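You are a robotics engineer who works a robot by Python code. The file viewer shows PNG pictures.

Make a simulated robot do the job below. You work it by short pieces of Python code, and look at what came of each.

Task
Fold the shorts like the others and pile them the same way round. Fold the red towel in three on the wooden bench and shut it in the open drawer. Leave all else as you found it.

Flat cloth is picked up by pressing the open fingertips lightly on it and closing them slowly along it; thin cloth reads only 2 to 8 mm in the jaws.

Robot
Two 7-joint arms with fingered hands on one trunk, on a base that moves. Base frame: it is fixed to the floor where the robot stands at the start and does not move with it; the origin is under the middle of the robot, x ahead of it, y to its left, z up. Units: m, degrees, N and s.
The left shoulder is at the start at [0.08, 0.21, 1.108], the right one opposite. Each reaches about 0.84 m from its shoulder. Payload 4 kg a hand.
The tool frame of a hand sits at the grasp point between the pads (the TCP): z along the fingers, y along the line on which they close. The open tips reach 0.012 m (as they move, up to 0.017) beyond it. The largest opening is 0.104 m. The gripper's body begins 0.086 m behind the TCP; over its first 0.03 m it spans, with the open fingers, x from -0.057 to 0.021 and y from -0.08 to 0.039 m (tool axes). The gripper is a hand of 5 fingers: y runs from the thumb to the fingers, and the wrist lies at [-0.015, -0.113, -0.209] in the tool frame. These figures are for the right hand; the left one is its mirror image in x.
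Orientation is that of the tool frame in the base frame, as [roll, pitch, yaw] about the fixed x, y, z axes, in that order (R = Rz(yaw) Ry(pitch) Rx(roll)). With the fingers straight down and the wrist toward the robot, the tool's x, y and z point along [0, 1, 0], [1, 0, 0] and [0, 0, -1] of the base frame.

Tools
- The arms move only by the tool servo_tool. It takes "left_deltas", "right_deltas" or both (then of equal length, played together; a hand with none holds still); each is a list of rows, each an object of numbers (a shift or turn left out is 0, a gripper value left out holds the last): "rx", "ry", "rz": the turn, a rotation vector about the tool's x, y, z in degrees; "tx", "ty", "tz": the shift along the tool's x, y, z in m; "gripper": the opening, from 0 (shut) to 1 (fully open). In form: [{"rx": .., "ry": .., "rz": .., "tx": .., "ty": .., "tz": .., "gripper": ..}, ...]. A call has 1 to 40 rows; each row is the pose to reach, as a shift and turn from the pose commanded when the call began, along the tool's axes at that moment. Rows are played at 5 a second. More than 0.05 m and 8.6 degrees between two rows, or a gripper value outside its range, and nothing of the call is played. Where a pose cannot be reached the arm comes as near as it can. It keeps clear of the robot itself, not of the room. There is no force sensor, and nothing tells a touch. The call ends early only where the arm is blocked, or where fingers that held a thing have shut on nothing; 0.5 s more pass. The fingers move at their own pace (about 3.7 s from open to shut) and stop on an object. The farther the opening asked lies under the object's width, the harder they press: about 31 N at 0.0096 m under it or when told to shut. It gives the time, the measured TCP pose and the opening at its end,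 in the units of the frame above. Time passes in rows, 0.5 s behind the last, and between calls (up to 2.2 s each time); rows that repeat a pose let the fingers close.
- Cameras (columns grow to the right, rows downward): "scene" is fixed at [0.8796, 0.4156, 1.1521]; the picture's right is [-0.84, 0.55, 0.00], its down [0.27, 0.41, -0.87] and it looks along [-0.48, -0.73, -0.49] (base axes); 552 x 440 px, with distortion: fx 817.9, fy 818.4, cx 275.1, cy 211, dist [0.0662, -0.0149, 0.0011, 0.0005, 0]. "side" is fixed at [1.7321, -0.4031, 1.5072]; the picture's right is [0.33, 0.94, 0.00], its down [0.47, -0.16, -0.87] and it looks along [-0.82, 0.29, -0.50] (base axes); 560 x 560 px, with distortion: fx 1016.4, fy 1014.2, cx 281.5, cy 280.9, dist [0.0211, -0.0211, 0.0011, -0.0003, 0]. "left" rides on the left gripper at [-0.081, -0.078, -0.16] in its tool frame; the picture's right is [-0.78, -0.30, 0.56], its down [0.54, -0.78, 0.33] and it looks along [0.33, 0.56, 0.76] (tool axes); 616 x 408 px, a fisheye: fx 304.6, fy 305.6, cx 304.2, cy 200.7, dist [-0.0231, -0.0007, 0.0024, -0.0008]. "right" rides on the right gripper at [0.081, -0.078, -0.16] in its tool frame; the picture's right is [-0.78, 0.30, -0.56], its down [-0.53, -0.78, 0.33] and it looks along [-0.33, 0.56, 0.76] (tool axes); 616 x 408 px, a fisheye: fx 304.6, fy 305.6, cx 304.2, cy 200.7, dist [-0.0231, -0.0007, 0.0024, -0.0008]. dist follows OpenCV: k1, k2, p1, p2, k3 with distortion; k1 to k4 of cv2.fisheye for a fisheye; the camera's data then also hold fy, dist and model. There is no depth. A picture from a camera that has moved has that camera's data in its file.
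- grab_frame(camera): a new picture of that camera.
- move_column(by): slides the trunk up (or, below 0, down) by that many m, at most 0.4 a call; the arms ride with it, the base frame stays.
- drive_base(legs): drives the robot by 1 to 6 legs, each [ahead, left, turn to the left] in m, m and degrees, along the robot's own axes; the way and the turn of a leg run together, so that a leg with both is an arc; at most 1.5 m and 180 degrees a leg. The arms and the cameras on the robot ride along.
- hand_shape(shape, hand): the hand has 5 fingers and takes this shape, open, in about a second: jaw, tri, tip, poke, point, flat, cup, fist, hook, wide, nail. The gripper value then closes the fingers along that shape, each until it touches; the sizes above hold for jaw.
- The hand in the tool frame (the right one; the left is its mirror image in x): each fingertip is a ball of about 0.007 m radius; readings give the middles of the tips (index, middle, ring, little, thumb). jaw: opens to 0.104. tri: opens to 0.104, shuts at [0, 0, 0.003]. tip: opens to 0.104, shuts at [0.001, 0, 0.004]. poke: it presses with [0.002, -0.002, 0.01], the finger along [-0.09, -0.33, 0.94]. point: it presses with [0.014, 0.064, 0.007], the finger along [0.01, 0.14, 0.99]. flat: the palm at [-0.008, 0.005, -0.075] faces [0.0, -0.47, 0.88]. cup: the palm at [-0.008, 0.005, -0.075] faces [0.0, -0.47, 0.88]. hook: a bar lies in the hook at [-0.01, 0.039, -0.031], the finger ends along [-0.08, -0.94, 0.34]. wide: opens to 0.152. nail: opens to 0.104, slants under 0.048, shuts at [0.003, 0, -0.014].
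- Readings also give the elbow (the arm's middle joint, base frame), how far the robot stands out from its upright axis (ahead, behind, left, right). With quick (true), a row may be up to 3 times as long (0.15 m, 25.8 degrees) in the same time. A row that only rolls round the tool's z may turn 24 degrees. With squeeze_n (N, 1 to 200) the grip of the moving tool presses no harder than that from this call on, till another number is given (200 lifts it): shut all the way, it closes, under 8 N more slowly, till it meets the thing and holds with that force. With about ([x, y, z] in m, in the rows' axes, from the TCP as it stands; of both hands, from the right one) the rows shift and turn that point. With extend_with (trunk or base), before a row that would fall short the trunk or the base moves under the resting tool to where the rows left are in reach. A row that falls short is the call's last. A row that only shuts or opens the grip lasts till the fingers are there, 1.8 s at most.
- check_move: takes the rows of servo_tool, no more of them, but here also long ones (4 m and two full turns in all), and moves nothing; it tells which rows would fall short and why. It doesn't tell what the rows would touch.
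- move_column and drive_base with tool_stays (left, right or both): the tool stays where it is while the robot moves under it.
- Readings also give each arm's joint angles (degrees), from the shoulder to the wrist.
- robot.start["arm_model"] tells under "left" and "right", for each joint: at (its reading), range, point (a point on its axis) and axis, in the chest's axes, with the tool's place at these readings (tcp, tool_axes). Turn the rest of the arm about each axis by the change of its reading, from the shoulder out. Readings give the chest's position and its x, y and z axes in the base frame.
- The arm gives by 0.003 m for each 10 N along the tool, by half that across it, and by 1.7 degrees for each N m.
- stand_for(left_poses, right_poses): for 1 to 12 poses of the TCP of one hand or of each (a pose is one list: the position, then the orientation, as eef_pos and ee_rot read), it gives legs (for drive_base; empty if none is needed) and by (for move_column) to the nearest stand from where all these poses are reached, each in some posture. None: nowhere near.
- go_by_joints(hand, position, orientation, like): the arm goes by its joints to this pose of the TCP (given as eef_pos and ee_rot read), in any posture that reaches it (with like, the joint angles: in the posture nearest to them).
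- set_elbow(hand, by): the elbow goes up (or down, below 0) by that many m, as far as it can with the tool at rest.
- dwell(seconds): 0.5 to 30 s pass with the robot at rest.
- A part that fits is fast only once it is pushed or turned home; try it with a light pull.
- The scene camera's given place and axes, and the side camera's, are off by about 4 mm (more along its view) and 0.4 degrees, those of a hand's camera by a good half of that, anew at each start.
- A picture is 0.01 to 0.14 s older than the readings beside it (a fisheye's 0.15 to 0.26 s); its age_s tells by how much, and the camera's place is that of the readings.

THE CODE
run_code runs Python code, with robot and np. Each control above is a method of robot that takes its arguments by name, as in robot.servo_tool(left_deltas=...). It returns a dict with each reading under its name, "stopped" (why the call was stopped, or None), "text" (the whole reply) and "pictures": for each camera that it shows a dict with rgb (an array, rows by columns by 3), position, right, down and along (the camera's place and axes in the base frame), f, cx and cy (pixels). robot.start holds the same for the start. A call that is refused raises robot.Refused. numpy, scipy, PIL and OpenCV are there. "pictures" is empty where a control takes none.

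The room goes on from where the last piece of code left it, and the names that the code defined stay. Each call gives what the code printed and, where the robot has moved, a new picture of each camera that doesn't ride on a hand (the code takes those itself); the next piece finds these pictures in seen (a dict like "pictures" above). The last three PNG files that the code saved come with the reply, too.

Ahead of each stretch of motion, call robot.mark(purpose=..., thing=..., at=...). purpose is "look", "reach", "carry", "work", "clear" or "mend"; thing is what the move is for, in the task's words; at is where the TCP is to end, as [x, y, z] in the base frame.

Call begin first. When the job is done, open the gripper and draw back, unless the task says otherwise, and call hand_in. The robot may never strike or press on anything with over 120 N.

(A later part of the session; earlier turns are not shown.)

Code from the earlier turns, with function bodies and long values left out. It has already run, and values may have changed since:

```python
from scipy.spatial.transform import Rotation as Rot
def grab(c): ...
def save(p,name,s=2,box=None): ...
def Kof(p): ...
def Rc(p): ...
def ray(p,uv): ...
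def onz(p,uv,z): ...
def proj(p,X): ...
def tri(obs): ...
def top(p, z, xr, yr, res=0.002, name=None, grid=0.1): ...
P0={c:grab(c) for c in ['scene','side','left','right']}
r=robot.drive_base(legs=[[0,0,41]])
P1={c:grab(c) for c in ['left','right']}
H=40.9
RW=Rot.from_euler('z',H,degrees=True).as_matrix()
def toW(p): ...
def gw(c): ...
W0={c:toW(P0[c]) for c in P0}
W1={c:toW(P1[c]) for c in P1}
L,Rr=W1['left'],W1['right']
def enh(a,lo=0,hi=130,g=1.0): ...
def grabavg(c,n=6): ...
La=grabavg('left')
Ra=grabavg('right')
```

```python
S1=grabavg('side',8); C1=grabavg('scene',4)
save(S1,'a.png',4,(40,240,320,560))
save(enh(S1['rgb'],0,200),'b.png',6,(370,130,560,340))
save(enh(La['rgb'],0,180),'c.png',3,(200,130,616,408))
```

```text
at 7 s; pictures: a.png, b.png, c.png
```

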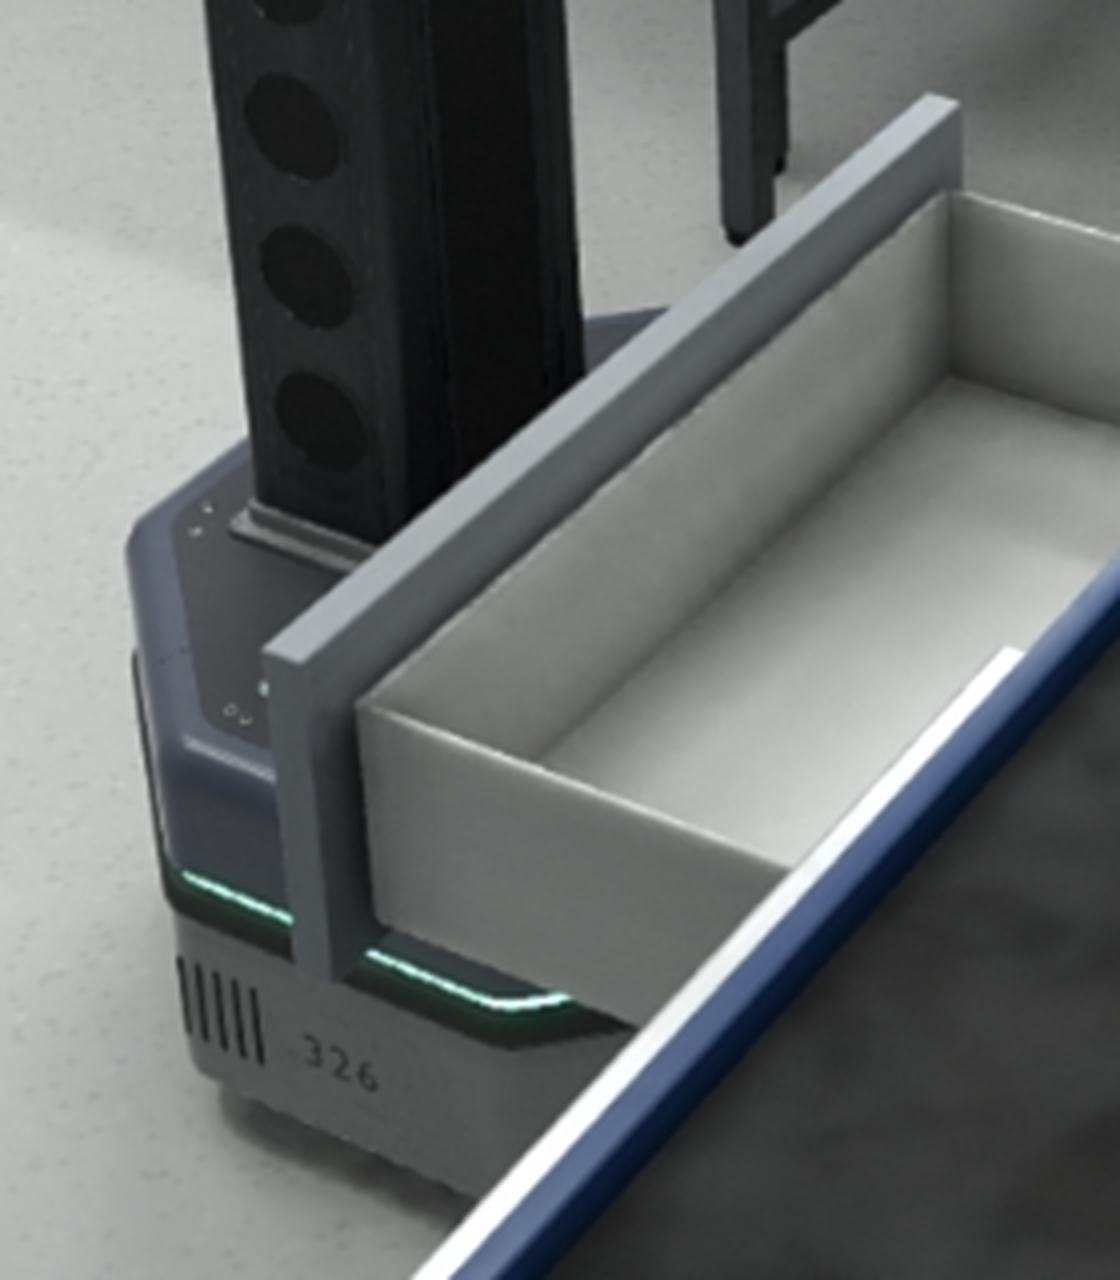

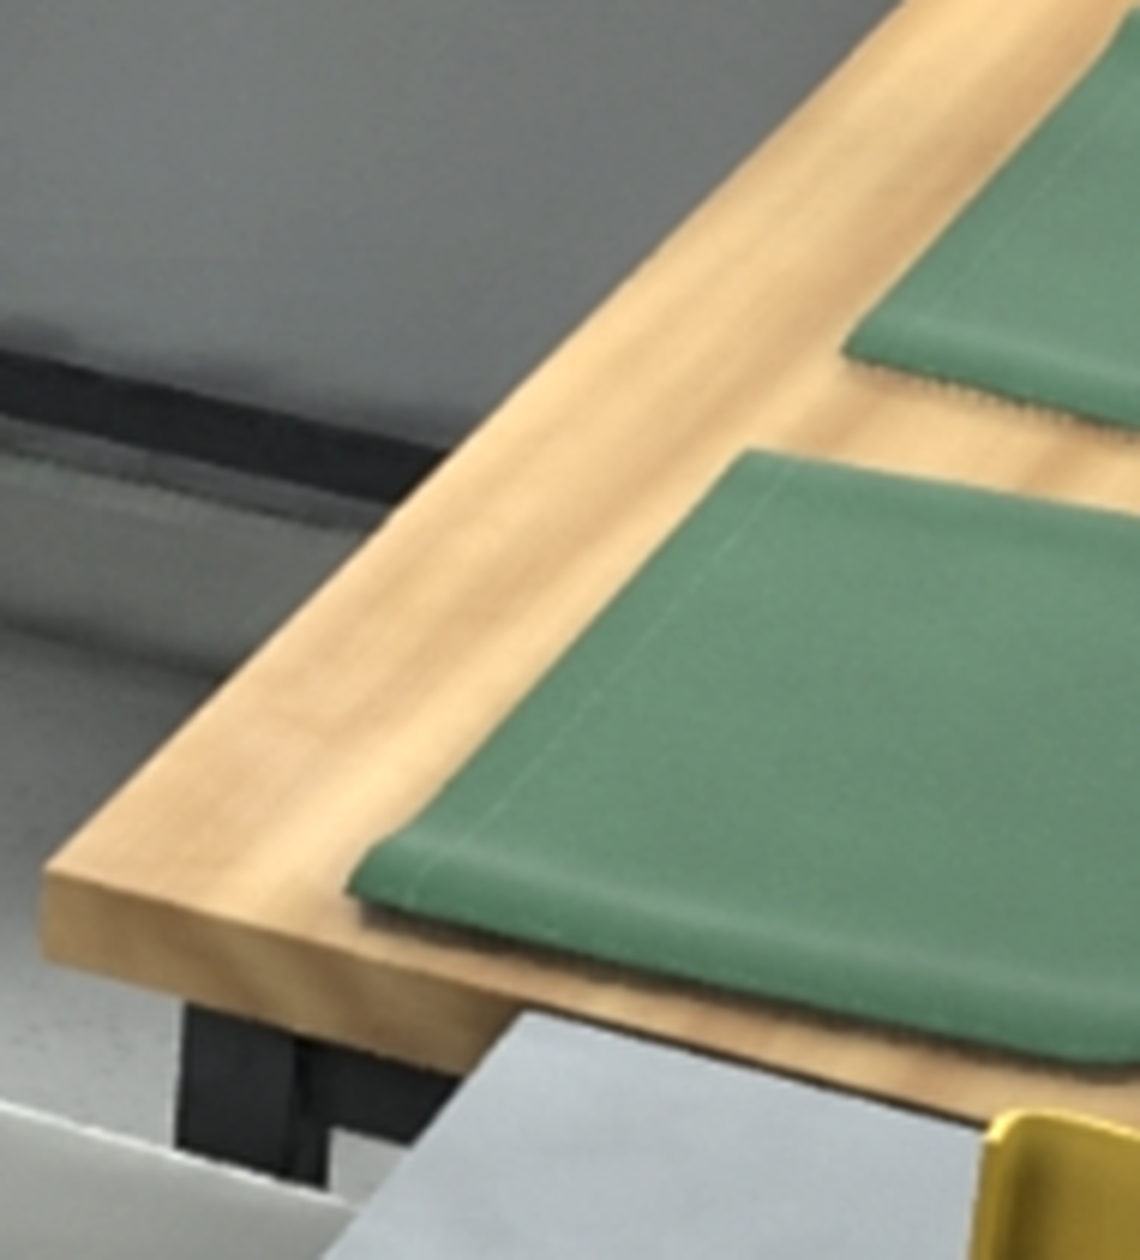

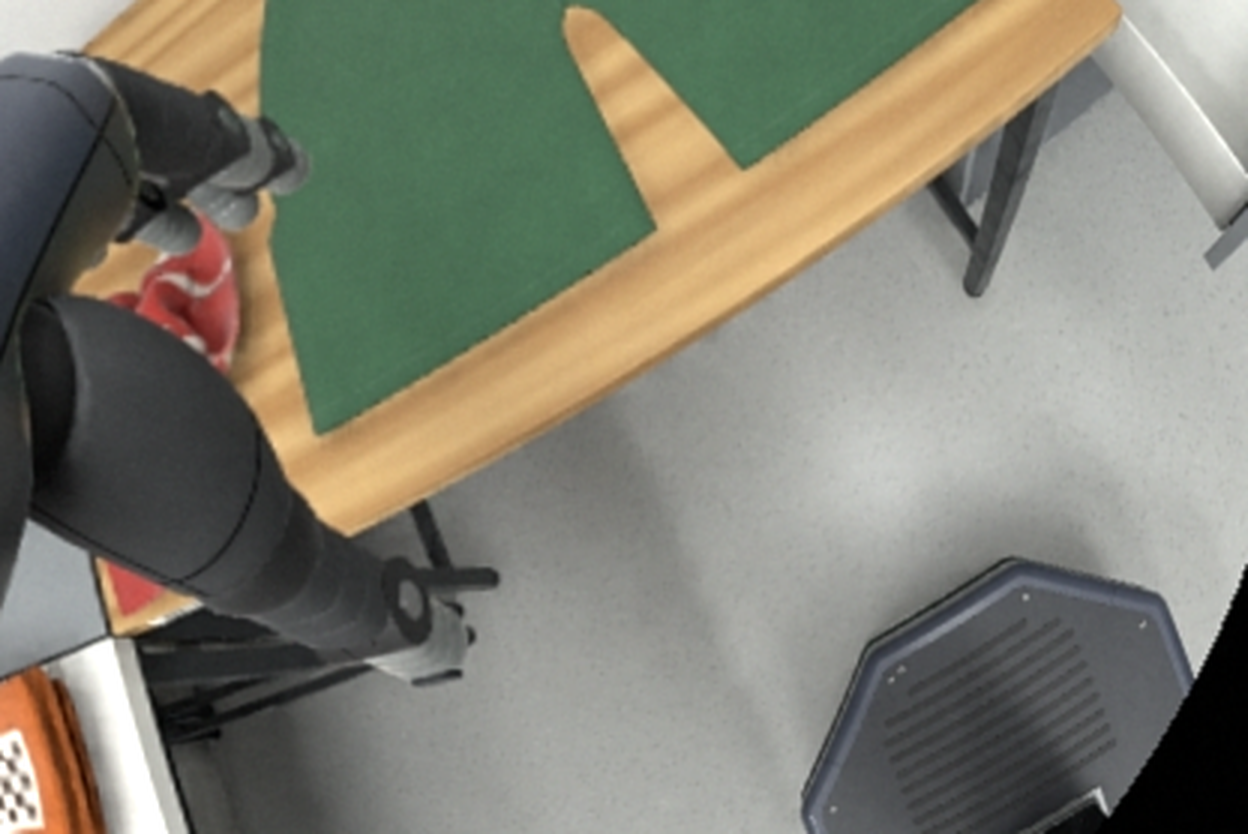

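```python
h=lambda a: np.array(a,float)/2-0.25
print('leg FR foot',onz(La,h((1050,455)),0),onz(Ra,h((291,576)),0))
print('leg FL foot',onz(La,h((730,646)),0))
print('base corners')
print(tri([(La,h((1076,633))),(Ra,h((58,617)))]))
print(tri([(La,h((1174,657))),(Ra,h((148,680)))]))
for z in (0.3,0.35):
  print(z,onz(La,h([(1076,633),(1174,657),(980,687),(936,795),(1135,790)]),z).round(3))
  print(onz(Ra,h([(58,617),(148,680),(190,780)]),z).round(3))
  print('side',onz(S1,np.array([(250,505),(400,560),(130,535),(170,750)])/4+[40,240],z).round(3))
print('cab FL',tri([(S1,(370+523/6-.4,130+1012/6-.4)),(La,h((1079,188))),(Ra,h((415,457)))]))
print('bench FR top',tri([(S1,(370+46/6-.4,130+868/6-.4)),(La,h((1148,266))),(Ra,h((356,565))),(C1,(399,386))]))
print('hem R out',tri([(S1,(370+346/6-.4,130+888/6-.4)),(La,h((1097,222))),(Ra,h((378,488)))]))
print('hem R in',tri([(S1,(370+745/6-.4,130+450/6-.4)),(La,h((897,373))),(Ra,h((138,327)))]))
print('hem L in',tri([(S1,(370+842/6-.4,130+350/6-.4)),(La,h((837,411))),(Ra,h((92,289)))]))
sp=lambda a:np.array(a)/4+[40-.375,240-.375]
print('drawer front top L inner',tri([(S1,sp((961,102))),(C1,(417,271))]))
print('drawer box top L',tri([(S1,sp((950,192))),(C1,(388,307)),(Ra,h((311,708)))]))
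print('drawer box top R',tri([(S1,sp((368,704))),(C1,(3,243))]))
print('drawer floor L',tri([(S1,sp((952,378))),(C1,(364,376))]))
print('front top R',onz(S1,sp([(263,650),(298,660),(928,93)]),0.783))
```

```text
leg FR foot [[ 0.58106973 -0.26933715  0.        ]] [[ 0.58586903 -0.27185322  0.        ]]
leg FL foot [[0.58572843 0.58002732 0.        ]]
base corners
(array([ 0.3159, -0.0374,  0.6721]), [0.0181, 0.0181])
(array([ 0.27  , -0.1395,  0.671 ]), [0.0643, 0.0643])
0.3 [[ 0.256 -0.09   0.3  ]
 [ 0.114 -0.228  0.3  ]
 [ 0.266  0.091  0.3  ]
 [ 0.126  0.226  0.3  ]
 [-0.055 -0.084  0.3  ]]
[[ 0.271  0.067  0.3  ]
 [ 0.271 -0.116  0.3  ]
 [ 0.15  -0.239  0.3  ]]
side [[-0.153 -0.103  0.3  ]
 [-0.055 -0.104  0.3  ]
 [-0.19  -0.155  0.3  ]
 [-0.056 -0.285  0.3  ]]
0.35 [[ 0.262 -0.083  0.35 ]
 [ 0.126 -0.214  0.35 ]
 [ 0.271  0.089  0.35 ]
 [ 0.138  0.218  0.35 ]
 [-0.035 -0.078  0.35 ]]
[[ 0.28   0.053  0.35 ]
 [ 0.28  -0.121  0.35 ]
 [ 0.164 -0.238  0.35 ]]
side [[-0.104 -0.158  0.35 ]
 [-0.01  -0.16   0.35 ]
 [-0.139 -0.209  0.35 ]
 [-0.011 -0.333  0.35 ]]
cab FL (array([ 0.6592, -0.295 ,  0.8036]), [0.0021, 0.0047, 0.0028])
bench FR top (array([ 0.5405, -0.291 ,  0.8058]), [0.0007, 0.0031, 0.0016, 0.0039])
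hem R out (array([ 0.6102, -0.2755,  0.8123]), [0.0009, 0.003, 0.0033])
hem R in (array([0.6089, 0.0011, 0.8108]), [0.0015, 0.0023, 0.0036])
hem L in (array([0.6107, 0.0699, 0.8122]), [0.0009, 0.0025, 0.0029])
drawer front top L inner (array([ 0.3877, -0.3026,  0.789 ]), [0.004, 0.004])
drawer box top L (array([ 0.3981, -0.3177,  0.7587]), [0.0044, 0.0044, 0.0077])
drawer box top R (array([ 0.3947, -0.673 ,  0.7583]), [0.0028, 0.0028])
drawer floor L (array([ 0.4036, -0.336 ,  0.6896]), [0.002, 0.002])
front top R [[ 0.376627   -0.69513543  0.783     ]
 [ 0.38871288 -0.69391106  0.783     ]
 [ 0.37330906 -0.29918259  0.783     ]]
at 7 s; pictures: none, as the robot has not moved
```

```python
from scipy.optimize import least_squares
AM=robot.start['arm_model']
def rodr(a,t):
    K=np.array([[0,-a[2],a[1]],[a[2],0,-a[0]],[-a[1],a[0],0]]);return np.eye(3)+np.sin(t)*K+(1-np.cos(t))*K@K
MD={}
for s in AM:
    m=AM[s]; ax=np.array(m['axis']); ax/=np.linalg.norm(ax,axis=1)[:,None]
    R0=np.array(m['tool_axes']).T; U,_,V=np.linalg.svd(R0)
    MD[s]=dict(at=np.array(m['at']),rng=np.array(m['range']),pt=np.array(m['point']),ax=ax,p0=np.array(m['tcp']),R0=U@V)
def fk(s,q):
    m=MD[s]; R=np.eye(3); t=np.zeros(3); pts=[];axs=[]
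    for i in range(7):
        pts.append(R@m['pt'][i]+t); axs.append(R@m['ax'][i])
        Ri=rodr(m['ax'][i],np.radians(q[i]-m['at'][i])); ti=m['pt'][i]-Ri@m['pt'][i]
        t=R@ti+t; R=R@Ri
    return R@m['p0']+t,R@m['R0'],np.array(pts),np.array(axs)
def ik(s,p,R,q0,it=60,pull=0.03):
    m=MD[s]; q=np.array(q0,float); lo=m['rng'][:,0]+3; hi=m['rng'][:,1]-3; mid=(lo+hi)/2; half=(hi-lo)/2
    for k in range(it):
        pp,RR,pts,axs=fk(s,q)
        e=np.r_[p-pp,0.25*Rot.from_matrix(R@RR.T).as_rotvec()]
        J=np.vstack([np.cross(axs,pp-pts).T,0.25*axs.T])
        free=np.ones(7,bool)
        for _ in range(2):
            Jf=J*free; Ji=Jf.T@np.linalg.inv(Jf@Jf.T+2e-4*np.eye(6))
            g=-((q-mid)/half)**3*free*(pull*5 if k<it-10 else 0)
            dq=Ji@e+(np.eye(7)-Ji@Jf)@g
            bad=((q<=lo)&(dq<0))|((q>=hi)&(dq>0))
            if not bad.any(): break
            free&=~bad
        n=np.abs(dq).max()
        if n>0.3: dq*=0.3/n
        q=np.clip(q+np.degrees(dq),lo,hi)
        if n<1e-3 and np.linalg.norm(e)<5e-4: break
    pp,RR,pts,axs=fk(s,q)
    return q,np.linalg.norm(p-pp)+0.25*np.linalg.norm(Rot.from_matrix(R@RR.T).as_rotvec())
RSTD=np.array([[0,1,0],[1,0,0],[0,0,-1.]]).T
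def Rz(a): return Rot.from_euler('z',a,degrees=True).as_matrix()
def Rx(a): return Rot.from_euler('x',a,degrees=True).as_matrix()
def Ry(a): return Rot.from_euler('y',a,degrees=True).as_matrix()
def ori(yaw,pitch=0,roll=0):
    # yaw: heading of tool y in the room frame; pitch>0: fingers point forward (along tool y); roll>0: fingers point to the left of tool y
    return Rz(yaw)@Ry(-pitch)@Rx(roll)@RSTD
def segd(a,b,c,d):
    t=np.linspace(0,1,9)[:,None]; A=a+(b-a)*t; B=c+(d-c)*t
    return np.linalg.norm(A[:,None]-B[None],axis=2).min()
def caps(s,q):
    p,R,pts,_=fk(s,q); sx=1 if s=='right' else -1
    T=lambda x:p+R@(np.array(x)*[sx,1,1])
    return [(pts[1],pts[3],0.052),(pts[3],pts[5],0.05),(pts[5],pts[6],0.05),(pts[6],T([-0.017,-0.01,-0.08]),0.045),(T([-0.017,0,-0.07]),T([-0.017,0,-0.02]),0.04),(T([0.081,-0.085,-0.17]),T([0.0,-0.1,-0.19]),0.025)]
def clear(ql,qr):
    A=caps('left',ql);B=caps('right',qr)
    d=min(segd(a[0],a[1],b[0],b[1])-a[2]-b[2] for a in A for b in B)
    db=min(min(segd(a[0],a[1],np.array([-0.11,0,0.2]),np.array([-0.11,0,-1]))-a[2]-0.1,segd(a[0],a[1],np.array([0.0,-.15,0.08]),np.array([0,0.15,0.08]))-a[2]-0.09) for a in A[1:]+B[1:])
    return d,db
def tochest(st,p,R):
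    Rb=Rz(st[2]); return Rb.T@(np.array(p)-[st[0],st[1],st[3]]),Rb.T@R
def evalpath(st,path,q0=None,verbose=False):
    q={'left':MD['left']['at'],'right':MD['right']['at']} if q0 is None else dict(q0)
    worst=0;cl=9;mg=999;zmin=9
    for row in path:
        es=[]
        for s in row:
            p,R=tochest(st,*row[s]); q[s],e=ik(s,p,R,q[s]); worst=max(worst,e); es.append(round(e,3))
            mg=min(mg,np.min(np.minimum(q[s]-MD[s]['rng'][:,0],MD[s]['rng'][:,1]-q[s])))
            zmin=min(zmin,fk(s,q[s])[2][3][2]+st[3])
        c=clear(q['left'],q['right']); cl=min(cl,*c)
        if verbose: print(es,np.round(c,3),q['left'].round(),q['right'].round())
    return round(worst,3),round(cl,3),round(mg),round(zmin,2)
import time,itertools
t0=time.time()
def foldB(yl,yr):
    path=[]
    for a,pt in [(0,0),(90,-10),(180,-20)]:
        c=np.cos(np.radians(a));sn=np.sin(np.radians(a))
        path.append({'left':([1.075,0.037+0.18*c,0.81+0.16*sn],ori(yl,pt)),'right':([0.64,0.037+0.3*c,0.81+0.25*sn],ori(yr,pt))})
    return path
res=[]
for u,v,hd,z in itertools.product([0.33,0.42],[0.05,0.18,0.3],[-20,-40,-60],[1.25,1.4]):
    res.append((evalpath((u,v,hd,z),foldB(-75,-90)),(u,v,hd,z)))
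for r_ in sorted(res,key=lambda x:(x[0][0]>0.005,-x[0][1]))[:20]: print(r_)
print(time.time()-t0)
```

```text
((np.float64(0.269), np.float64(0.081), 3, np.float64(1.14)), (0.33, 0.3, -40, 1.4))
((np.float64(0.35), np.float64(0.042), 3, np.float64(1.15)), (0.33, 0.3, -20, 1.4))
((np.float64(0.204), np.float64(0.035), 3, np.float64(1.05)), (0.33, 0.3, -40, 1.25))
((np.float64(0.132), np.float64(0.03), 3, np.float64(1.05)), (0.33, 0.3, -60, 1.25))
((np.float64(0.192), np.float64(0.027), 3, np.float64(1.14)), (0.33, 0.18, -40, 1.4))
((np.float64(0.287), np.float64(0.02), 3, np.float64(1.03)), (0.33, 0.3, -20, 1.25))
((np.float64(0.203), np.float64(0.008), 3, np.float64(1.03)), (0.33, 0.18, -20, 1.25))
((np.float64(0.322), np.float64(0.0), 3, np.float64(1.15)), (0.33, 0.3, -60, 1.4))
((np.float64(0.124), np.float64(-0.008), 3, np.float64(1.04)), (0.33, 0.18, -40, 1.25))
((np.float64(0.268), np.float64(-0.016), 3, np.float64(1.12)), (0.33, 0.18, -20, 1.4))
((np.float64(0.1), np.float64(-0.021), 3, np.float64(1.04)), (0.42, 0.05, -20, 1.25))
((np.float64(0.132), np.float64(-0.024), 3, np.float64(1.07)), (0.33, 0.05, -20, 1.25))
((np.float64(0.198), np.float64(-0.024), 3, np.float64(1.1)), (0.33, 0.05, -20, 1.4))
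((np.float64(0.067), np.float64(-0.028), 3, np.float64(1.06)), (0.33, 0.18, -60, 1.25))
((np.float64(0.13), np.float64(-0.029), 3, np.float64(1.02)), (0.42, 0.18, -20, 1.25))
((np.float64(0.228), np.float64(-0.036), 3, np.float64(1.14)), (0.42, 0.3, -60, 1.4))
((np.float64(0.277), np.float64(-0.039), 3, np.float64(1.11)), (0.42, 0.3, -40, 1.4))
((np.float64(0.284), np.float64(-0.045), 3, np.float64(1.11)), (0.42, 0.3, -20, 1.4))
((np.float64(0.179), np.float64(-0.05), 3, np.float64(1.2)), (0.33, 0.18, -60, 1.4))
((np.float64(0.167), np.float64(-0.052), 3, np.float64(1.11)), (0.42, 0.05, -20, 1.4))
2.790583610534668
at 7 s; pictures: none, as the robot has not moved
```

```python
def base_ok(st):
    u,v,hd,z=st
    oct_=np.array([[.27,.11],[.11,.27],[-.11,.27],[-.27,.11],[-.27,-.11],[-.11,-.27],[.11,-.27],[.27,-.11]])
    col=np.array([[-.05,.1],[-.05,-.1],[-.19,.1],[-.19,-.1]])
    R2=Rz(hd)[:2,:2]; C=col@R2.T+[u,v]; O=oct_@R2.T+[u,v]
    d=min(np.hypot(u-0.585,v+0.27),np.hypot(u-0.585,v-0.58))-0.29-0.028
    d=min(d,0.535-C[:,0].max())
    for c in C: d=min(d,np.hypot(max(0,0.33-c[0]),max(0,c[1]+0.295)))
    d=min(d,0.6-v-0.29)
    return d
def foldB(far,y0,y1,n0,n1,roll):
    path=[]; near='left' if far=='right' else 'right'
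    for f,pt in [(0,0),(0.5,0),(1,0)]:
        c=1-2*f;sn=1-abs(c)
        yf=y0+(y1-y0)*f; yn=n0+(n1-n0)*f
        path.append({far:([1.06,0.037+0.18*c,0.81+0.15*sn],Ry(-roll)@ori(yf,pt)),near:([0.65,0.037+0.295*c,0.81+0.25*sn],ori(yn,pt))})
    return path
t0=time.time();res=[]
for u,v,hd,z in itertools.product([0.3,0.38,0.45],[0.0,0.1,0.2,0.28],[-15,-35,-55],[1.12,1.22,1.32]):
    if base_ok((u,v,hd,z))<0.01: continue
    for o in [(-60,-60,-60,-90,20),(-45,-60,-60,-80,25),(-60,-75,-45,-90,30)]:
        res.append((evalpath((u,v,hd,z),foldB('left',*o)),(u,v,hd,z),o))
for r_ in sorted(res,key=lambda x:(max(x[0][0],0.01)-min(x[0][1],0.05)))[:15]: print([float(x) for x in r_[0]],r_[1:])
print(time.time()-t0)
```

```text
[0.0, 0.0, 8.0, 0.95] ((0.3, 0.2, -55, 1.22), (-60, -75, -45, -90, 30))
[0.02, 0.004, 3.0, 0.96] ((0.3, 0.28, -55, 1.22), (-60, -60, -60, -90, 20))
[0.0, -0.008, 6.0, 0.86] ((0.3, 0.2, -55, 1.12), (-60, -75, -45, -90, 30))
[0.012, -0.007, 3.0, 0.94] ((0.3, 0.2, -55, 1.22), (-45, -60, -60, -80, 25))
[0.0, -0.01, 6.0, 0.86] ((0.3, 0.2, -55, 1.12), (-45, -60, -60, -80, 25))
[0.0, -0.013, 5.0, 0.88] ((0.3, 0.2, -55, 1.12), (-60, -60, -60, -90, 20))
[0.0, -0.013, 5.0, 0.94] ((0.38, 0.2, -35, 1.22), (-60, -60, -60, -90, 20))
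[0.012, -0.012, 3.0, 0.96] ((0.3, 0.2, -55, 1.22), (-60, -60, -60, -90, 20))
[0.0, -0.015, 7.0, 0.88] ((0.3, 0.28, -55, 1.12), (-60, -60, -60, -90, 20))
[0.0, -0.018, 7.0, 0.86] ((0.3, 0.28, -55, 1.12), (-45, -60, -60, -80, 25))
[0.031, 0.003, 3.0, 0.87] ((0.3, 0.1, -55, 1.12), (-60, -75, -45, -90, 30))
[0.012, -0.016, 3.0, 0.94] ((0.3, 0.28, -55, 1.22), (-45, -60, -60, -80, 25))
[0.0, -0.024, 5.0, 0.93] ((0.38, 0.2, -35, 1.22), (-45, -60, -60, -80, 25))
[0.013, -0.023, 3.0, 0.86] ((0.38, 0.2, -35, 1.12), (-60, -60, -60, -90, 20))
[0.007, -0.027, 3.0, 0.9] ((0.3, 0.2, -35, 1.12), (-60, -60, -60, -90, 20))
19.2981858253479
at 7 s; pictures: none, as the robot has not moved
```

```python
def rodv(a,t):
    K=np.array([[0,-a[2],a[1]],[a[2],0,-a[0]],[-a[1],a[0],0]]);t=np.asarray(t)[...,None,None]
    return np.eye(3)+np.sin(t)*K+(1-np.cos(t))*(K@K)
def ang_about(a,x,y):
    x=x-(x@a)[...,None]*a; y=y-(y@a)[...,None]*a
    return np.arctan2(np.cross(x,y)@a,(x*y).sum(-1))
def dec3(R,a,b,c):
    # R = Ra Rb Rc, two branches
    w=R@c; k=w@a
    A=a@c-(a@b)*(b@c); B=a@np.cross(b,c); C=k-(a@b)*(b@c)
    ph=np.arctan2(B,A); d=np.arccos(np.clip(C/np.hypot(A,B),-1,1)); out=[]
    for sg in (1,-1):
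        t2=ph+sg*d; Rb=rodv(b,t2); t1=ang_about(a,Rb@c,w)
        M=np.swapaxes(rodv(a,t1)@Rb,-1,-2)@R
        t3=ang_about(c,np.broadcast_to(b,w.shape),M@b)
        out.append(np.stack([t1,t2,t3],-1))
    return out
wrap=lambda a:(a+180)%360-180
SW=np.radians(np.arange(0,360,8))
def allik(s,p,R):
    m=MD[s];S=m['pt'][1];E=m['pt'][3];W0_=m['pt'][5];ax=m['ax']
    Rt=R@m['R0'].T; W=p+Rt@(W0_-m['p0']); d=np.linalg.norm(W-S)
    if 'tab' not in m:
        q4=np.arange(12,147,0.5); Wq=(rodv(ax[3],np.radians(q4-m['at'][3]))@(W0_-E))+E
        m['tab']=(np.linalg.norm(Wq-S,axis=1)[::-1],q4[::-1])
    D,Q=m['tab']
    if d>D.max()-0.002 or d<D.min(): return None
    q4=np.interp(d,D,Q); R4=rodr(ax[3],np.radians(q4-m['at'][3])); w=R4@(W0_-E)+E-S
    n=(W-S)/d; c=np.cross(w/np.linalg.norm(w),n); R0=rodr(c/(np.linalg.norm(c)+1e-12),np.arctan2(np.linalg.norm(c),w@n/np.linalg.norm(w)))
    Rs=rodv(n,SW)@R0; Rw=np.swapaxes(Rs@R4,-1,-2)@Rt; El=Rs@(E-S)+S
    Qs=[];Es=[]
    for a in dec3(Rs,*ax[:3]):
        for b in dec3(Rw,*ax[4:]):
            q=np.c_[np.degrees(a),np.full(len(a),q4-m['at'][3]),np.degrees(b)]+m['at']
            q=wrap(q); Qs.append(q);Es.append(El)
    Qs=np.vstack(Qs);Es=np.vstack(Es)
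    mg=np.minimum(Qs-m['rng'][:,0],m['rng'][:,1]-Qs).min(1)
    ok=(mg>3)&(Qs[:,1]>-20)&(Qs[:,5]<25)
    if not ok.any(): return None
    return dict(q=Qs[ok],E=Es[ok],mg=mg[ok],W=W,S=S,d=d,p=p,R=R,s=s)
def spheres(k):
    s=k['s'];sx=1 if s=='right' else -1;E=k['E'];n=len(E)
    t=np.array([0.25,0.5,0.75,1.0])[None,:,None]
    ua=k['S']+(E-k['S'])[:,None]*t; fa=E[:,None]+(k['W']-E)[:,None]*t
    hp=np.array([[0,-0.115,-0.21],[-0.015,-0.075,-0.16],[-0.017,-0.02,-0.1],[-0.017,0,-0.04],[0.081,-0.085,-0.17]])*[sx,1,1]
    hp=np.broadcast_to(hp@k['R'].T+k['p'],(n,5,3))
    return np.concatenate([ua,fa,hp],1),np.array([.052]*4+[.048]*4+[.045,.045,.045,.04,.028])
def bodyclear(P,r):
    d1=np.hypot(np.maximum(np.abs(P[...,0]+0.115)-0.055,0),np.maximum(np.abs(P[...,1])-0.085,0))-r
    b=np.maximum(np.abs(P-[-0.03,0,0.08])-[0.12,0.15,0.1],0); d2=np.linalg.norm(b,axis=-1)-r
    return np.minimum(d1,d2)[:,2:].min(1)
def pair(st,row,det=False):
    ks={}
    for s in row:
        k=allik(s,*tochest(st,*row[s]))
        if k is None: return (-1,s) if det else -1
        P,r=spheres(k); k['P']=P
        k['sc']=np.minimum.reduce([bodyclear(P,r),k['E'][:,2]+st[3]-0.81-0.055,k['mg']*0.004,np.full(len(P),(0.6-k['d'])*1.5)])
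        ks[s]=k
    if len(ks)==1:
        k=list(ks.values())[0]; i=k['sc'].argmax()
        return (round(k['sc'][i],3),k['q'][i].round()) if det else k['sc'][i]
    a,b=ks['left'],ks['right']
    D=(np.linalg.norm(a['P'][:,None,:,None]-b['P'][None,:,None,:],axis=-1)-r[:,None]-r[None]).min((2,3))
    Sc=np.minimum(D,np.minimum(a['sc'][:,None],b['sc'][None])); i,j=np.unravel_index(Sc.argmax(),Sc.shape)
    if det: return round(Sc[i,j],3),round(D[i,j],3),round(a['d'],3),round(b['d'],3),a['q'][i].round(),b['q'][j].round()
    return Sc[i,j]
k=allik('left',MD['left']['p0'],MD['left']['R0']); print(max(np.linalg.norm(fk('left',q)[0]-MD['left']['p0']) for q in k['q']),MD['left']['tab'][0].max())
def rowB(far,f,yf,yn,roll,pn=0):
    near='left' if far=='right' else 'right';c=1-2*f;sn=1-abs(c)
    return {far:([1.06,0.037+0.18*c,0.81+0.15*sn],Ry(-roll)@ori(yf)),near:([0.65,0.037+0.295*c,0.81+0.25*sn],ori(yn,pn))}
t0=time.time()
for far,yfs,yns in [('right',[60,80],[-90,-60,60,90]),('left',[-60,-80],[-90,-60,60,90])]:
    res=[]
    sg=1 if far=='right' else -1
    for u,v,hd,z in itertools.product([0.25,0.33,0.41,0.47],[-0.3,-0.2,-0.1,0.0,0.1,0.2,0.28],[0,20,40,60],[1.13,1.23,1.33]):
        st=(u,v,hd*sg,z)
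        if base_ok(st)<0.005: continue
        for yn in yns:
            sc=[max(pair(st,rowB(far,f,yf,yn,20)) for yf in yfs) for f in (0,1)]
            res.append((sc,st,yn))
    print(far)
    for key in (lambda x:-min(x[0]),lambda x:-x[0][0],lambda x:-x[0][1]):
        for r_ in sorted(res,key=key)[:5]: print(np.round(r_[0],3),r_[1:])
        print()
print(time.time()-t0)
```

```text
0.00014386314579972298 0.592526591929483
right
[0.098 0.077] ((0.33, 0.0, 40, 1.23), -60)
[0.092 0.075] ((0.47, 0.1, 20, 1.23), -90)
[0.096 0.064] ((0.41, 0.1, 20, 1.23), -60)
[0.061 0.063] ((0.47, 0.1, 20, 1.13), -60)
[0.136 0.06 ] ((0.33, 0.0, 60, 1.13), -60)

[ 0.181 -1.   ] ((0.33, 0.1, 40, 1.13), -60)
[ 0.176 -1.   ] ((0.33, 0.1, 40, 1.13), -90)
[ 0.171 -1.   ] ((0.41, 0.2, 40, 1.33), -90)
[ 0.171 -1.   ] ((0.41, 0.2, 40, 1.33), -60)
[ 0.166 -1.   ] ((0.41, 0.1, 60, 1.33), -60)

[-1.     0.121] ((0.25, -0.3, 60, 1.13), -60)
[-1.     0.109] ((0.25, -0.2, 40, 1.13), -90)
[-1.     0.105] ((0.25, -0.2, 40, 1.13), -60)
[0.019 0.104] ((0.47, 0.1, 0, 1.23), -60)
[0.045 0.097] ((0.47, 0.1, 0, 1.23), -90)

left
[0.107 0.101] ((0.47, 0.1, -20, 1.23), 90)
[0.098 0.171] ((0.41, 0.1, -40, 1.23), 60)
[0.093 0.157] ((0.41, 0.1, -40, 1.23), 90)
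[0.102 0.087] ((0.41, 0.1, -40, 1.33), 60)
[0.087 0.089] ((0.41, 0.1, -60, 1.23), 90)

[ 0.161 -1.   ] ((0.41, 0.28, -20, 1.23), 90)
[ 0.155 -1.   ] ((0.41, 0.2, -20, 1.23), 90)
[ 0.149 -1.   ] ((0.33, 0.28, -40, 1.23), 60)
[ 0.146 -1.   ] ((0.41, 0.28, -40, 1.33), 90)
[ 0.145 -1.   ] ((0.33, 0.28, -40, 1.13), 90)

[0.039 0.186] ((0.33, 0.0, -40, 1.13), 60)
[0.05 0.18] ((0.41, 0.1, -40, 1.13), 60)
[-1.     0.177] ((0.33, 0.0, -40, 1.13), 90)
[-0.005  0.173] ((0.41, 0.2, -60, 1.13), -60)
[0.049 0.173] ((0.47, 0.1, -40, 1.13), 60)

13.126750946044922
at 7 s; pictures: none, as the robot has not moved
```

```python
def rowsLay(dy,roll,pt):
    return [
     {'left':([0.855,0.0,0.81],ori(dy)),'right':([0.855,-0.2,0.81],ori(dy))},
     {'left':([1.085,-0.55,1.09],Ry(-roll)@ori(-90+dy,pt)),'right':([0.885,-0.55,1.09],Ry(-roll*0.5)@ori(-90+dy,pt))},
     {'left':([1.085,-0.32,0.85],Ry(-roll)@ori(-90+dy,0)),'right':([0.885,-0.32,0.85],Ry(-roll*0.5)@ori(-90+dy,0))}]
for o in [(0,0,0),(0,20,20),(15,15,25),(0,25,40)]:
    res=[]
    for u,v,hd,z in itertools.product([0.25,0.3,0.35,0.41,0.47],[-0.45,-0.35,-0.25,-0.15,-0.1,-0.05,0.0,0.05,0.1],[-25,-40,-55,-70],[1.13,1.23,1.33]):
        st=(u,v,hd,z)
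        if base_ok(st)<0.005: continue
        res.append(([pair(st,r_) for r_ in rowsLay(*o)],st))
    print(o)
    for key in (lambda x:-min(x[0]),lambda x:-min(x[0][1:])):
        for r_ in sorted(res,key=key)[:4]: print(np.round(r_[0],3),r_[1:])
        print()
```

```text
(0, 0, 0)
[-1 -1 -1] ((0.25, -0.45, -25, 1.13),)
[-1 -1 -1] ((0.25, -0.45, -25, 1.23),)
[-1 -1 -1] ((0.25, -0.45, -25, 1.33),)
[-1 -1 -1] ((0.25, -0.45, -40, 1.13),)

[-1 -1 -1] ((0.25, -0.45, -25, 1.13),)
[-1 -1 -1] ((0.25, -0.45, -25, 1.23),)
[-1 -1 -1] ((0.25, -0.45, -25, 1.33),)
[-1 -1 -1] ((0.25, -0.45, -40, 1.13),)

(0, 20, 20)
[-1 -1 -1] ((0.25, -0.45, -25, 1.13),)
[-1 -1 -1] ((0.25, -0.45, -25, 1.23),)
[-1 -1 -1] ((0.25, -0.45, -25, 1.33),)
[-1 -1 -1] ((0.25, -0.45, -40, 1.13),)

[-1 -1 -1] ((0.25, -0.45, -25, 1.13),)
[-1 -1 -1] ((0.25, -0.45, -25, 1.23),)
[-1 -1 -1] ((0.25, -0.45, -25, 1.33),)
[-1 -1 -1] ((0.25, -0.45, -40, 1.13),)

(15, 15, 25)
[0.004 0.01  0.006] ((0.47, 0.05, -55, 1.13),)
[0.004 0.01  0.006] ((0.47, 0.05, -55, 1.23),)
[-1 -1 -1] ((0.25, -0.45, -25, 1.13),)
[-1 -1 -1] ((0.25, -0.45, -25, 1.23),)

[0.004 0.01  0.006] ((0.47, 0.05, -55, 1.13),)
[0.004 0.01  0.006] ((0.47, 0.05, -55, 1.23),)
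[-1.     0.01   0.006] ((0.47, 0.05, -55, 1.33),)
[-1 -1 -1] ((0.25, -0.45, -25, 1.13),)

(0, 25, 40)
[-0.018  0.009  0.003] ((0.47, 0.05, -55, 1.13),)
[-1 -1 -1] ((0.25, -0.45, -25, 1.13),)
[-1 -1 -1] ((0.25, -0.45, -25, 1.23),)
[-1 -1 -1] ((0.25, -0.45, -25, 1.33),)

[-0.018  0.009  0.003] ((0.47, 0.05, -55, 1.13),)
[-1.     0.009  0.003] ((0.47, 0.05, -55, 1.23),)
[-1 -1 -1] ((0.25, -0.45, -25, 1.13),)
[-1 -1 -1] ((0.25, -0.45, -25, 1.23),)
at 7 s; pictures: none, as the robot has not moved
```

```python
from scipy.spatial.transform import Slerp
from scipy.interpolate import PchipInterpolator
last=r; cmd={}
def meas(s,r=None):
    r=r or last
    return RW.T@np.array(r[s+'_eef_pos']),RW.T@Rot.from_euler('xyz',r[s+'_ee_rot'],degrees=True).as_matrix()
def sync(*ss):
    for s in ss or ('left','right'): cmd[s]=meas(s)
def stand():
    c=RW.T@np.array(last['chest position']); ax=last['chest axes'][0]
    b=RW.T@np.array([*last['robot x, y, heading'][:2],0])
    return (b[0],b[1],np.degrees(np.arctan2(ax[1],ax[0]))-H,c[2])
def show():
    print('t',last['t'],'stopped',last['stopped'],'stand',np.round(stand(),3))
    for s in ('left','right'):
        p,R=meas(s); print(s,p.round(4),'err',((p-cmd[s][0])*1000).round(1),'rot',np.degrees(Rot.from_matrix(R@cmd[s][1].T).as_rotvec()).round(1),'w',last[s+'_width'],'q',last[s+'_joint angles'])
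def tips(s):
    p,R=meas(s); return (np.array(last[s+'_fingertips'])@R.T+p).round(4)
def rows_for(s,poses,grips=None):
    p0,R0=cmd[s]; out=[]
    for i,(p,R) in enumerate(poses):
        t=R0.T@(np.array(p)-p0); w=np.degrees(Rot.from_matrix(R0.T@R).as_rotvec())
        d=dict(tx=t[0],ty=t[1],tz=t[2],rx=w[0],ry=w[1],rz=w[2])
        if grips is not None and grips[i] is not None: d['gripper']=float(np.clip(grips[i],0,1))
        out.append({k:round(float(v),5) for k,v in d.items()})
    return out
def path(keys,n=None,vmax=0.04,wmax=7.5,ease=True,knots=None):
    # keys: {hand:[(p,R),...]} (start pose is added); smooth path through them
    ks={s:[cmd[s]]+[(np.array(p,float),R) for p,R in keys[s]] for s in keys}
    m=len(next(iter(ks.values())))
    if knots is None:
        seg=[max(max(np.linalg.norm(k[i+1][0]-k[i][0])/vmax,np.degrees(Rot.from_matrix(k[i+1][1]@k[i][1].T).magnitude())/wmax) for k in ks.values())+1e-3 for i in range(m-1)]
        T=np.r_[0,np.cumsum(seg)]
    else: T=np.array(knots,float)
    N=n or int(np.ceil(T[-1]))+(2 if ease else 0)
    while True:
        w=np.ones(N)
        if ease and N>=4: w[0]=w[-1]=0.35; w[1]=w[-2]=0.75
        tt=np.clip(np.cumsum(w)/w.sum()*T[-1],0,T[-1]); out={}; ok=True
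        for s,k in ks.items():
            Pp=PchipInterpolator(T,np.array([x[0] for x in k]))(tt) if m>2 else k[0][0]+np.outer(tt/T[-1],k[1][0]-k[0][0])
            Rr_=Slerp(T,Rot.from_matrix([x[1] for x in k]))(tt).as_matrix()
            out[s]=list(zip(Pp,Rr_)); al=[k[0]]+out[s]
            for a,b in zip(al,al[1:]):
                if np.linalg.norm(a[0]-b[0])>0.048 or np.degrees(Rot.from_matrix(a[1]@b[1].T).magnitude())>8.3: ok=False
        if ok: return out
        N+=1
def check(P):
    n=len(next(iter(P.values()))); idx=np.unique(np.linspace(0,n-1,min(n,40)).round().astype(int))
    r=robot.check_move(**{s+'_deltas':rows_for(s,[P[s][i] for i in idx]) for s in P}); print(r['text']); return r
def play(P,G=None,**kw):
    global last
    G=G or {}; n=len(next(iter(P.values())))
    G={s:([g]*n if np.isscalar(g) else list(g)) for s,g in G.items()}
    for a in range(0,n,40):
        last=robot.servo_tool(**{s+'_deltas':rows_for(s,P[s][a:a+40],G[s][a:a+40] if s in G else None) for s in P},**kw)
        if last['stopped'] or 'short' in last['text']:
            print('!!',last['text']); 
            if last['stopped']: sync(*P.keys()); return False
        for s in P: cmd[s]=P[s][a:a+40][-1]
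    return True
def mark(purpose,thing,at): robot.mark(purpose=purpose,thing=thing,at=[round(float(x),3) for x in RW@np.array(at,float)])
def leg_to(u,v,hd):
    st=stand(); d=Rz(st[2])[:2,:2].T@np.array([u-st[0],v-st[1]]); th=np.radians(hd-st[2])
    if abs(th)>1e-3:
        V=np.array([[np.sin(th),-(1-np.cos(th))],[1-np.cos(th),np.sin(th)]])/th; d=np.linalg.solve(V,d)
    return [round(float(d[0]),4),round(float(d[1]),4),round(float(np.degrees(th)),2)]
sync(); show()
def rowF(f,yf,yn,roll,pf=0,pn=0):
    c=1-2*f;sn=1-abs(c)
    return {'left':([1.07,0.037+(0.172 if f<.5 else 0.145)*c,0.82+0.14*sn],Ry(-roll)@ori(yf,pf)),'right':([0.64,0.037+(0.29 if f<.5 else 0.26)*c,0.82+0.24*sn],ori(yn,pn))}
for o in [(-90,90,20),(-80,80,15),(-75,75,20)]:
    res=[]
    for u,v,hd,z in itertools.product([0.38,0.42,0.46],[0.06,0.1,0.14],[-25,-35,-45],[1.18,1.24,1.3]):
        st=(u,v,hd,z)
        if base_ok(st)<0.005: continue
        res.append(([pair(st,rowF(0,*o)),pair(st,rowF(0.5,*o)),pair(st,rowF(1,*o,-10,20))],st))
    print(o)
    for r_ in sorted(res,key=lambda x:-min(x[0]))[:4]: print(np.round(r_[0],3),r_[1:])
```

```text
t 6.7 stopped None stand [-1.000e-03 -0.000e+00 -3.890e-01  1.408e+00]
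left [0.4533 0.1317 1.1959] err [0. 0. 0.] rot [0. 0. 0.] w 0.1036 q [-63.3, 50.5, 62.6, 120.5, -40.3, -97.4, -28.3]
right [ 0.5252 -0.3036  1.1878] err [0. 0. 0.] rot [0. 0. 0.] w 0.1036 q [41.5, 41.9, -31.8, 102.0, 26.5, -98.3, 4.0]
(-90, 90, 20)
[0.111 0.104 0.087] ((0.42, 0.14, -35, 1.24),)
[0.087 0.091 0.098] ((0.38, 0.06, -35, 1.24),)
[0.086 0.104 0.106] ((0.42, 0.14, -35, 1.18),)
[0.1   0.081 0.119] ((0.42, 0.1, -35, 1.24),)
(-80, 80, 15)
[0.094 0.093 0.112] ((0.38, 0.1, -45, 1.24),)
[0.088 0.084 0.111] ((0.42, 0.14, -35, 1.18),)
[0.095 0.121 0.082] ((0.38, 0.14, -45, 1.24),)
[0.099 0.084 0.082] ((0.42, 0.14, -35, 1.24),)
(-75, 75, 20)
[0.091 0.111 0.098] ((0.38, 0.14, -45, 1.24),)
[0.095 0.094 0.085] ((0.38, 0.1, -45, 1.3),)
[0.084 0.107 0.09 ] ((0.38, 0.14, -35, 1.18),)
[0.104 0.084 0.091] ((0.38, 0.1, -35, 1.24),)
at 7 s; pictures: none, as the robot has not moved
```

```python
mark('reach','the shorts',[1.07,0.21,0.82])
lg=leg_to(0.41,0.11,-37); print(lg)
last=robot.drive_base(legs=[lg]); sync(); show()
W2={c:grabavg(c,4) for c in ('left','right')}
last=robot.move_column(by=-0.16); sync(); show()
W3={c:grabavg(c,4) for c in ('left','right')}
save(W3['left'],'left.png'); save(W3['right'],'right.png'); save(W2['right'],'a.png')
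```

```text
[0.3604, 0.2404, -36.61]
t 9.9 stopped None stand [  0.409   0.113 -36.794   1.408]
left [ 0.8555 -0.0522  1.1952] err [0. 0. 0.] rot [0. 0. 0.] w 0.1036 q [-63.2, 50.5, 62.6, 120.4, -40.3, -97.4, -28.3]
right [ 0.6551 -0.4452  1.1874] err [0. 0. 0.] rot [0. 0. 0.] w 0.1036 q [41.4, 42.0, -31.9, 101.9, 26.5, -98.2, 4.1]
t 12.4 stopped None stand [  0.41    0.113 -36.805   1.248]
left [ 0.854  -0.0512  1.0368] err [0. 0. 0.] rot [0. 0. 0.] w 0.1036 q [-63.1, 50.7, 62.5, 120.6, -40.4, -97.5, -28.4]
right [ 0.6534 -0.4442  1.0288] err [0. 0. 0.] rot [0. 0. 0.] w 0.1036 q [41.4, 42.0, -31.8, 102.0, 26.5, -98.4, 4.1]
at 12 s; pictures: scene, side, left.png, right.png, a.png
```

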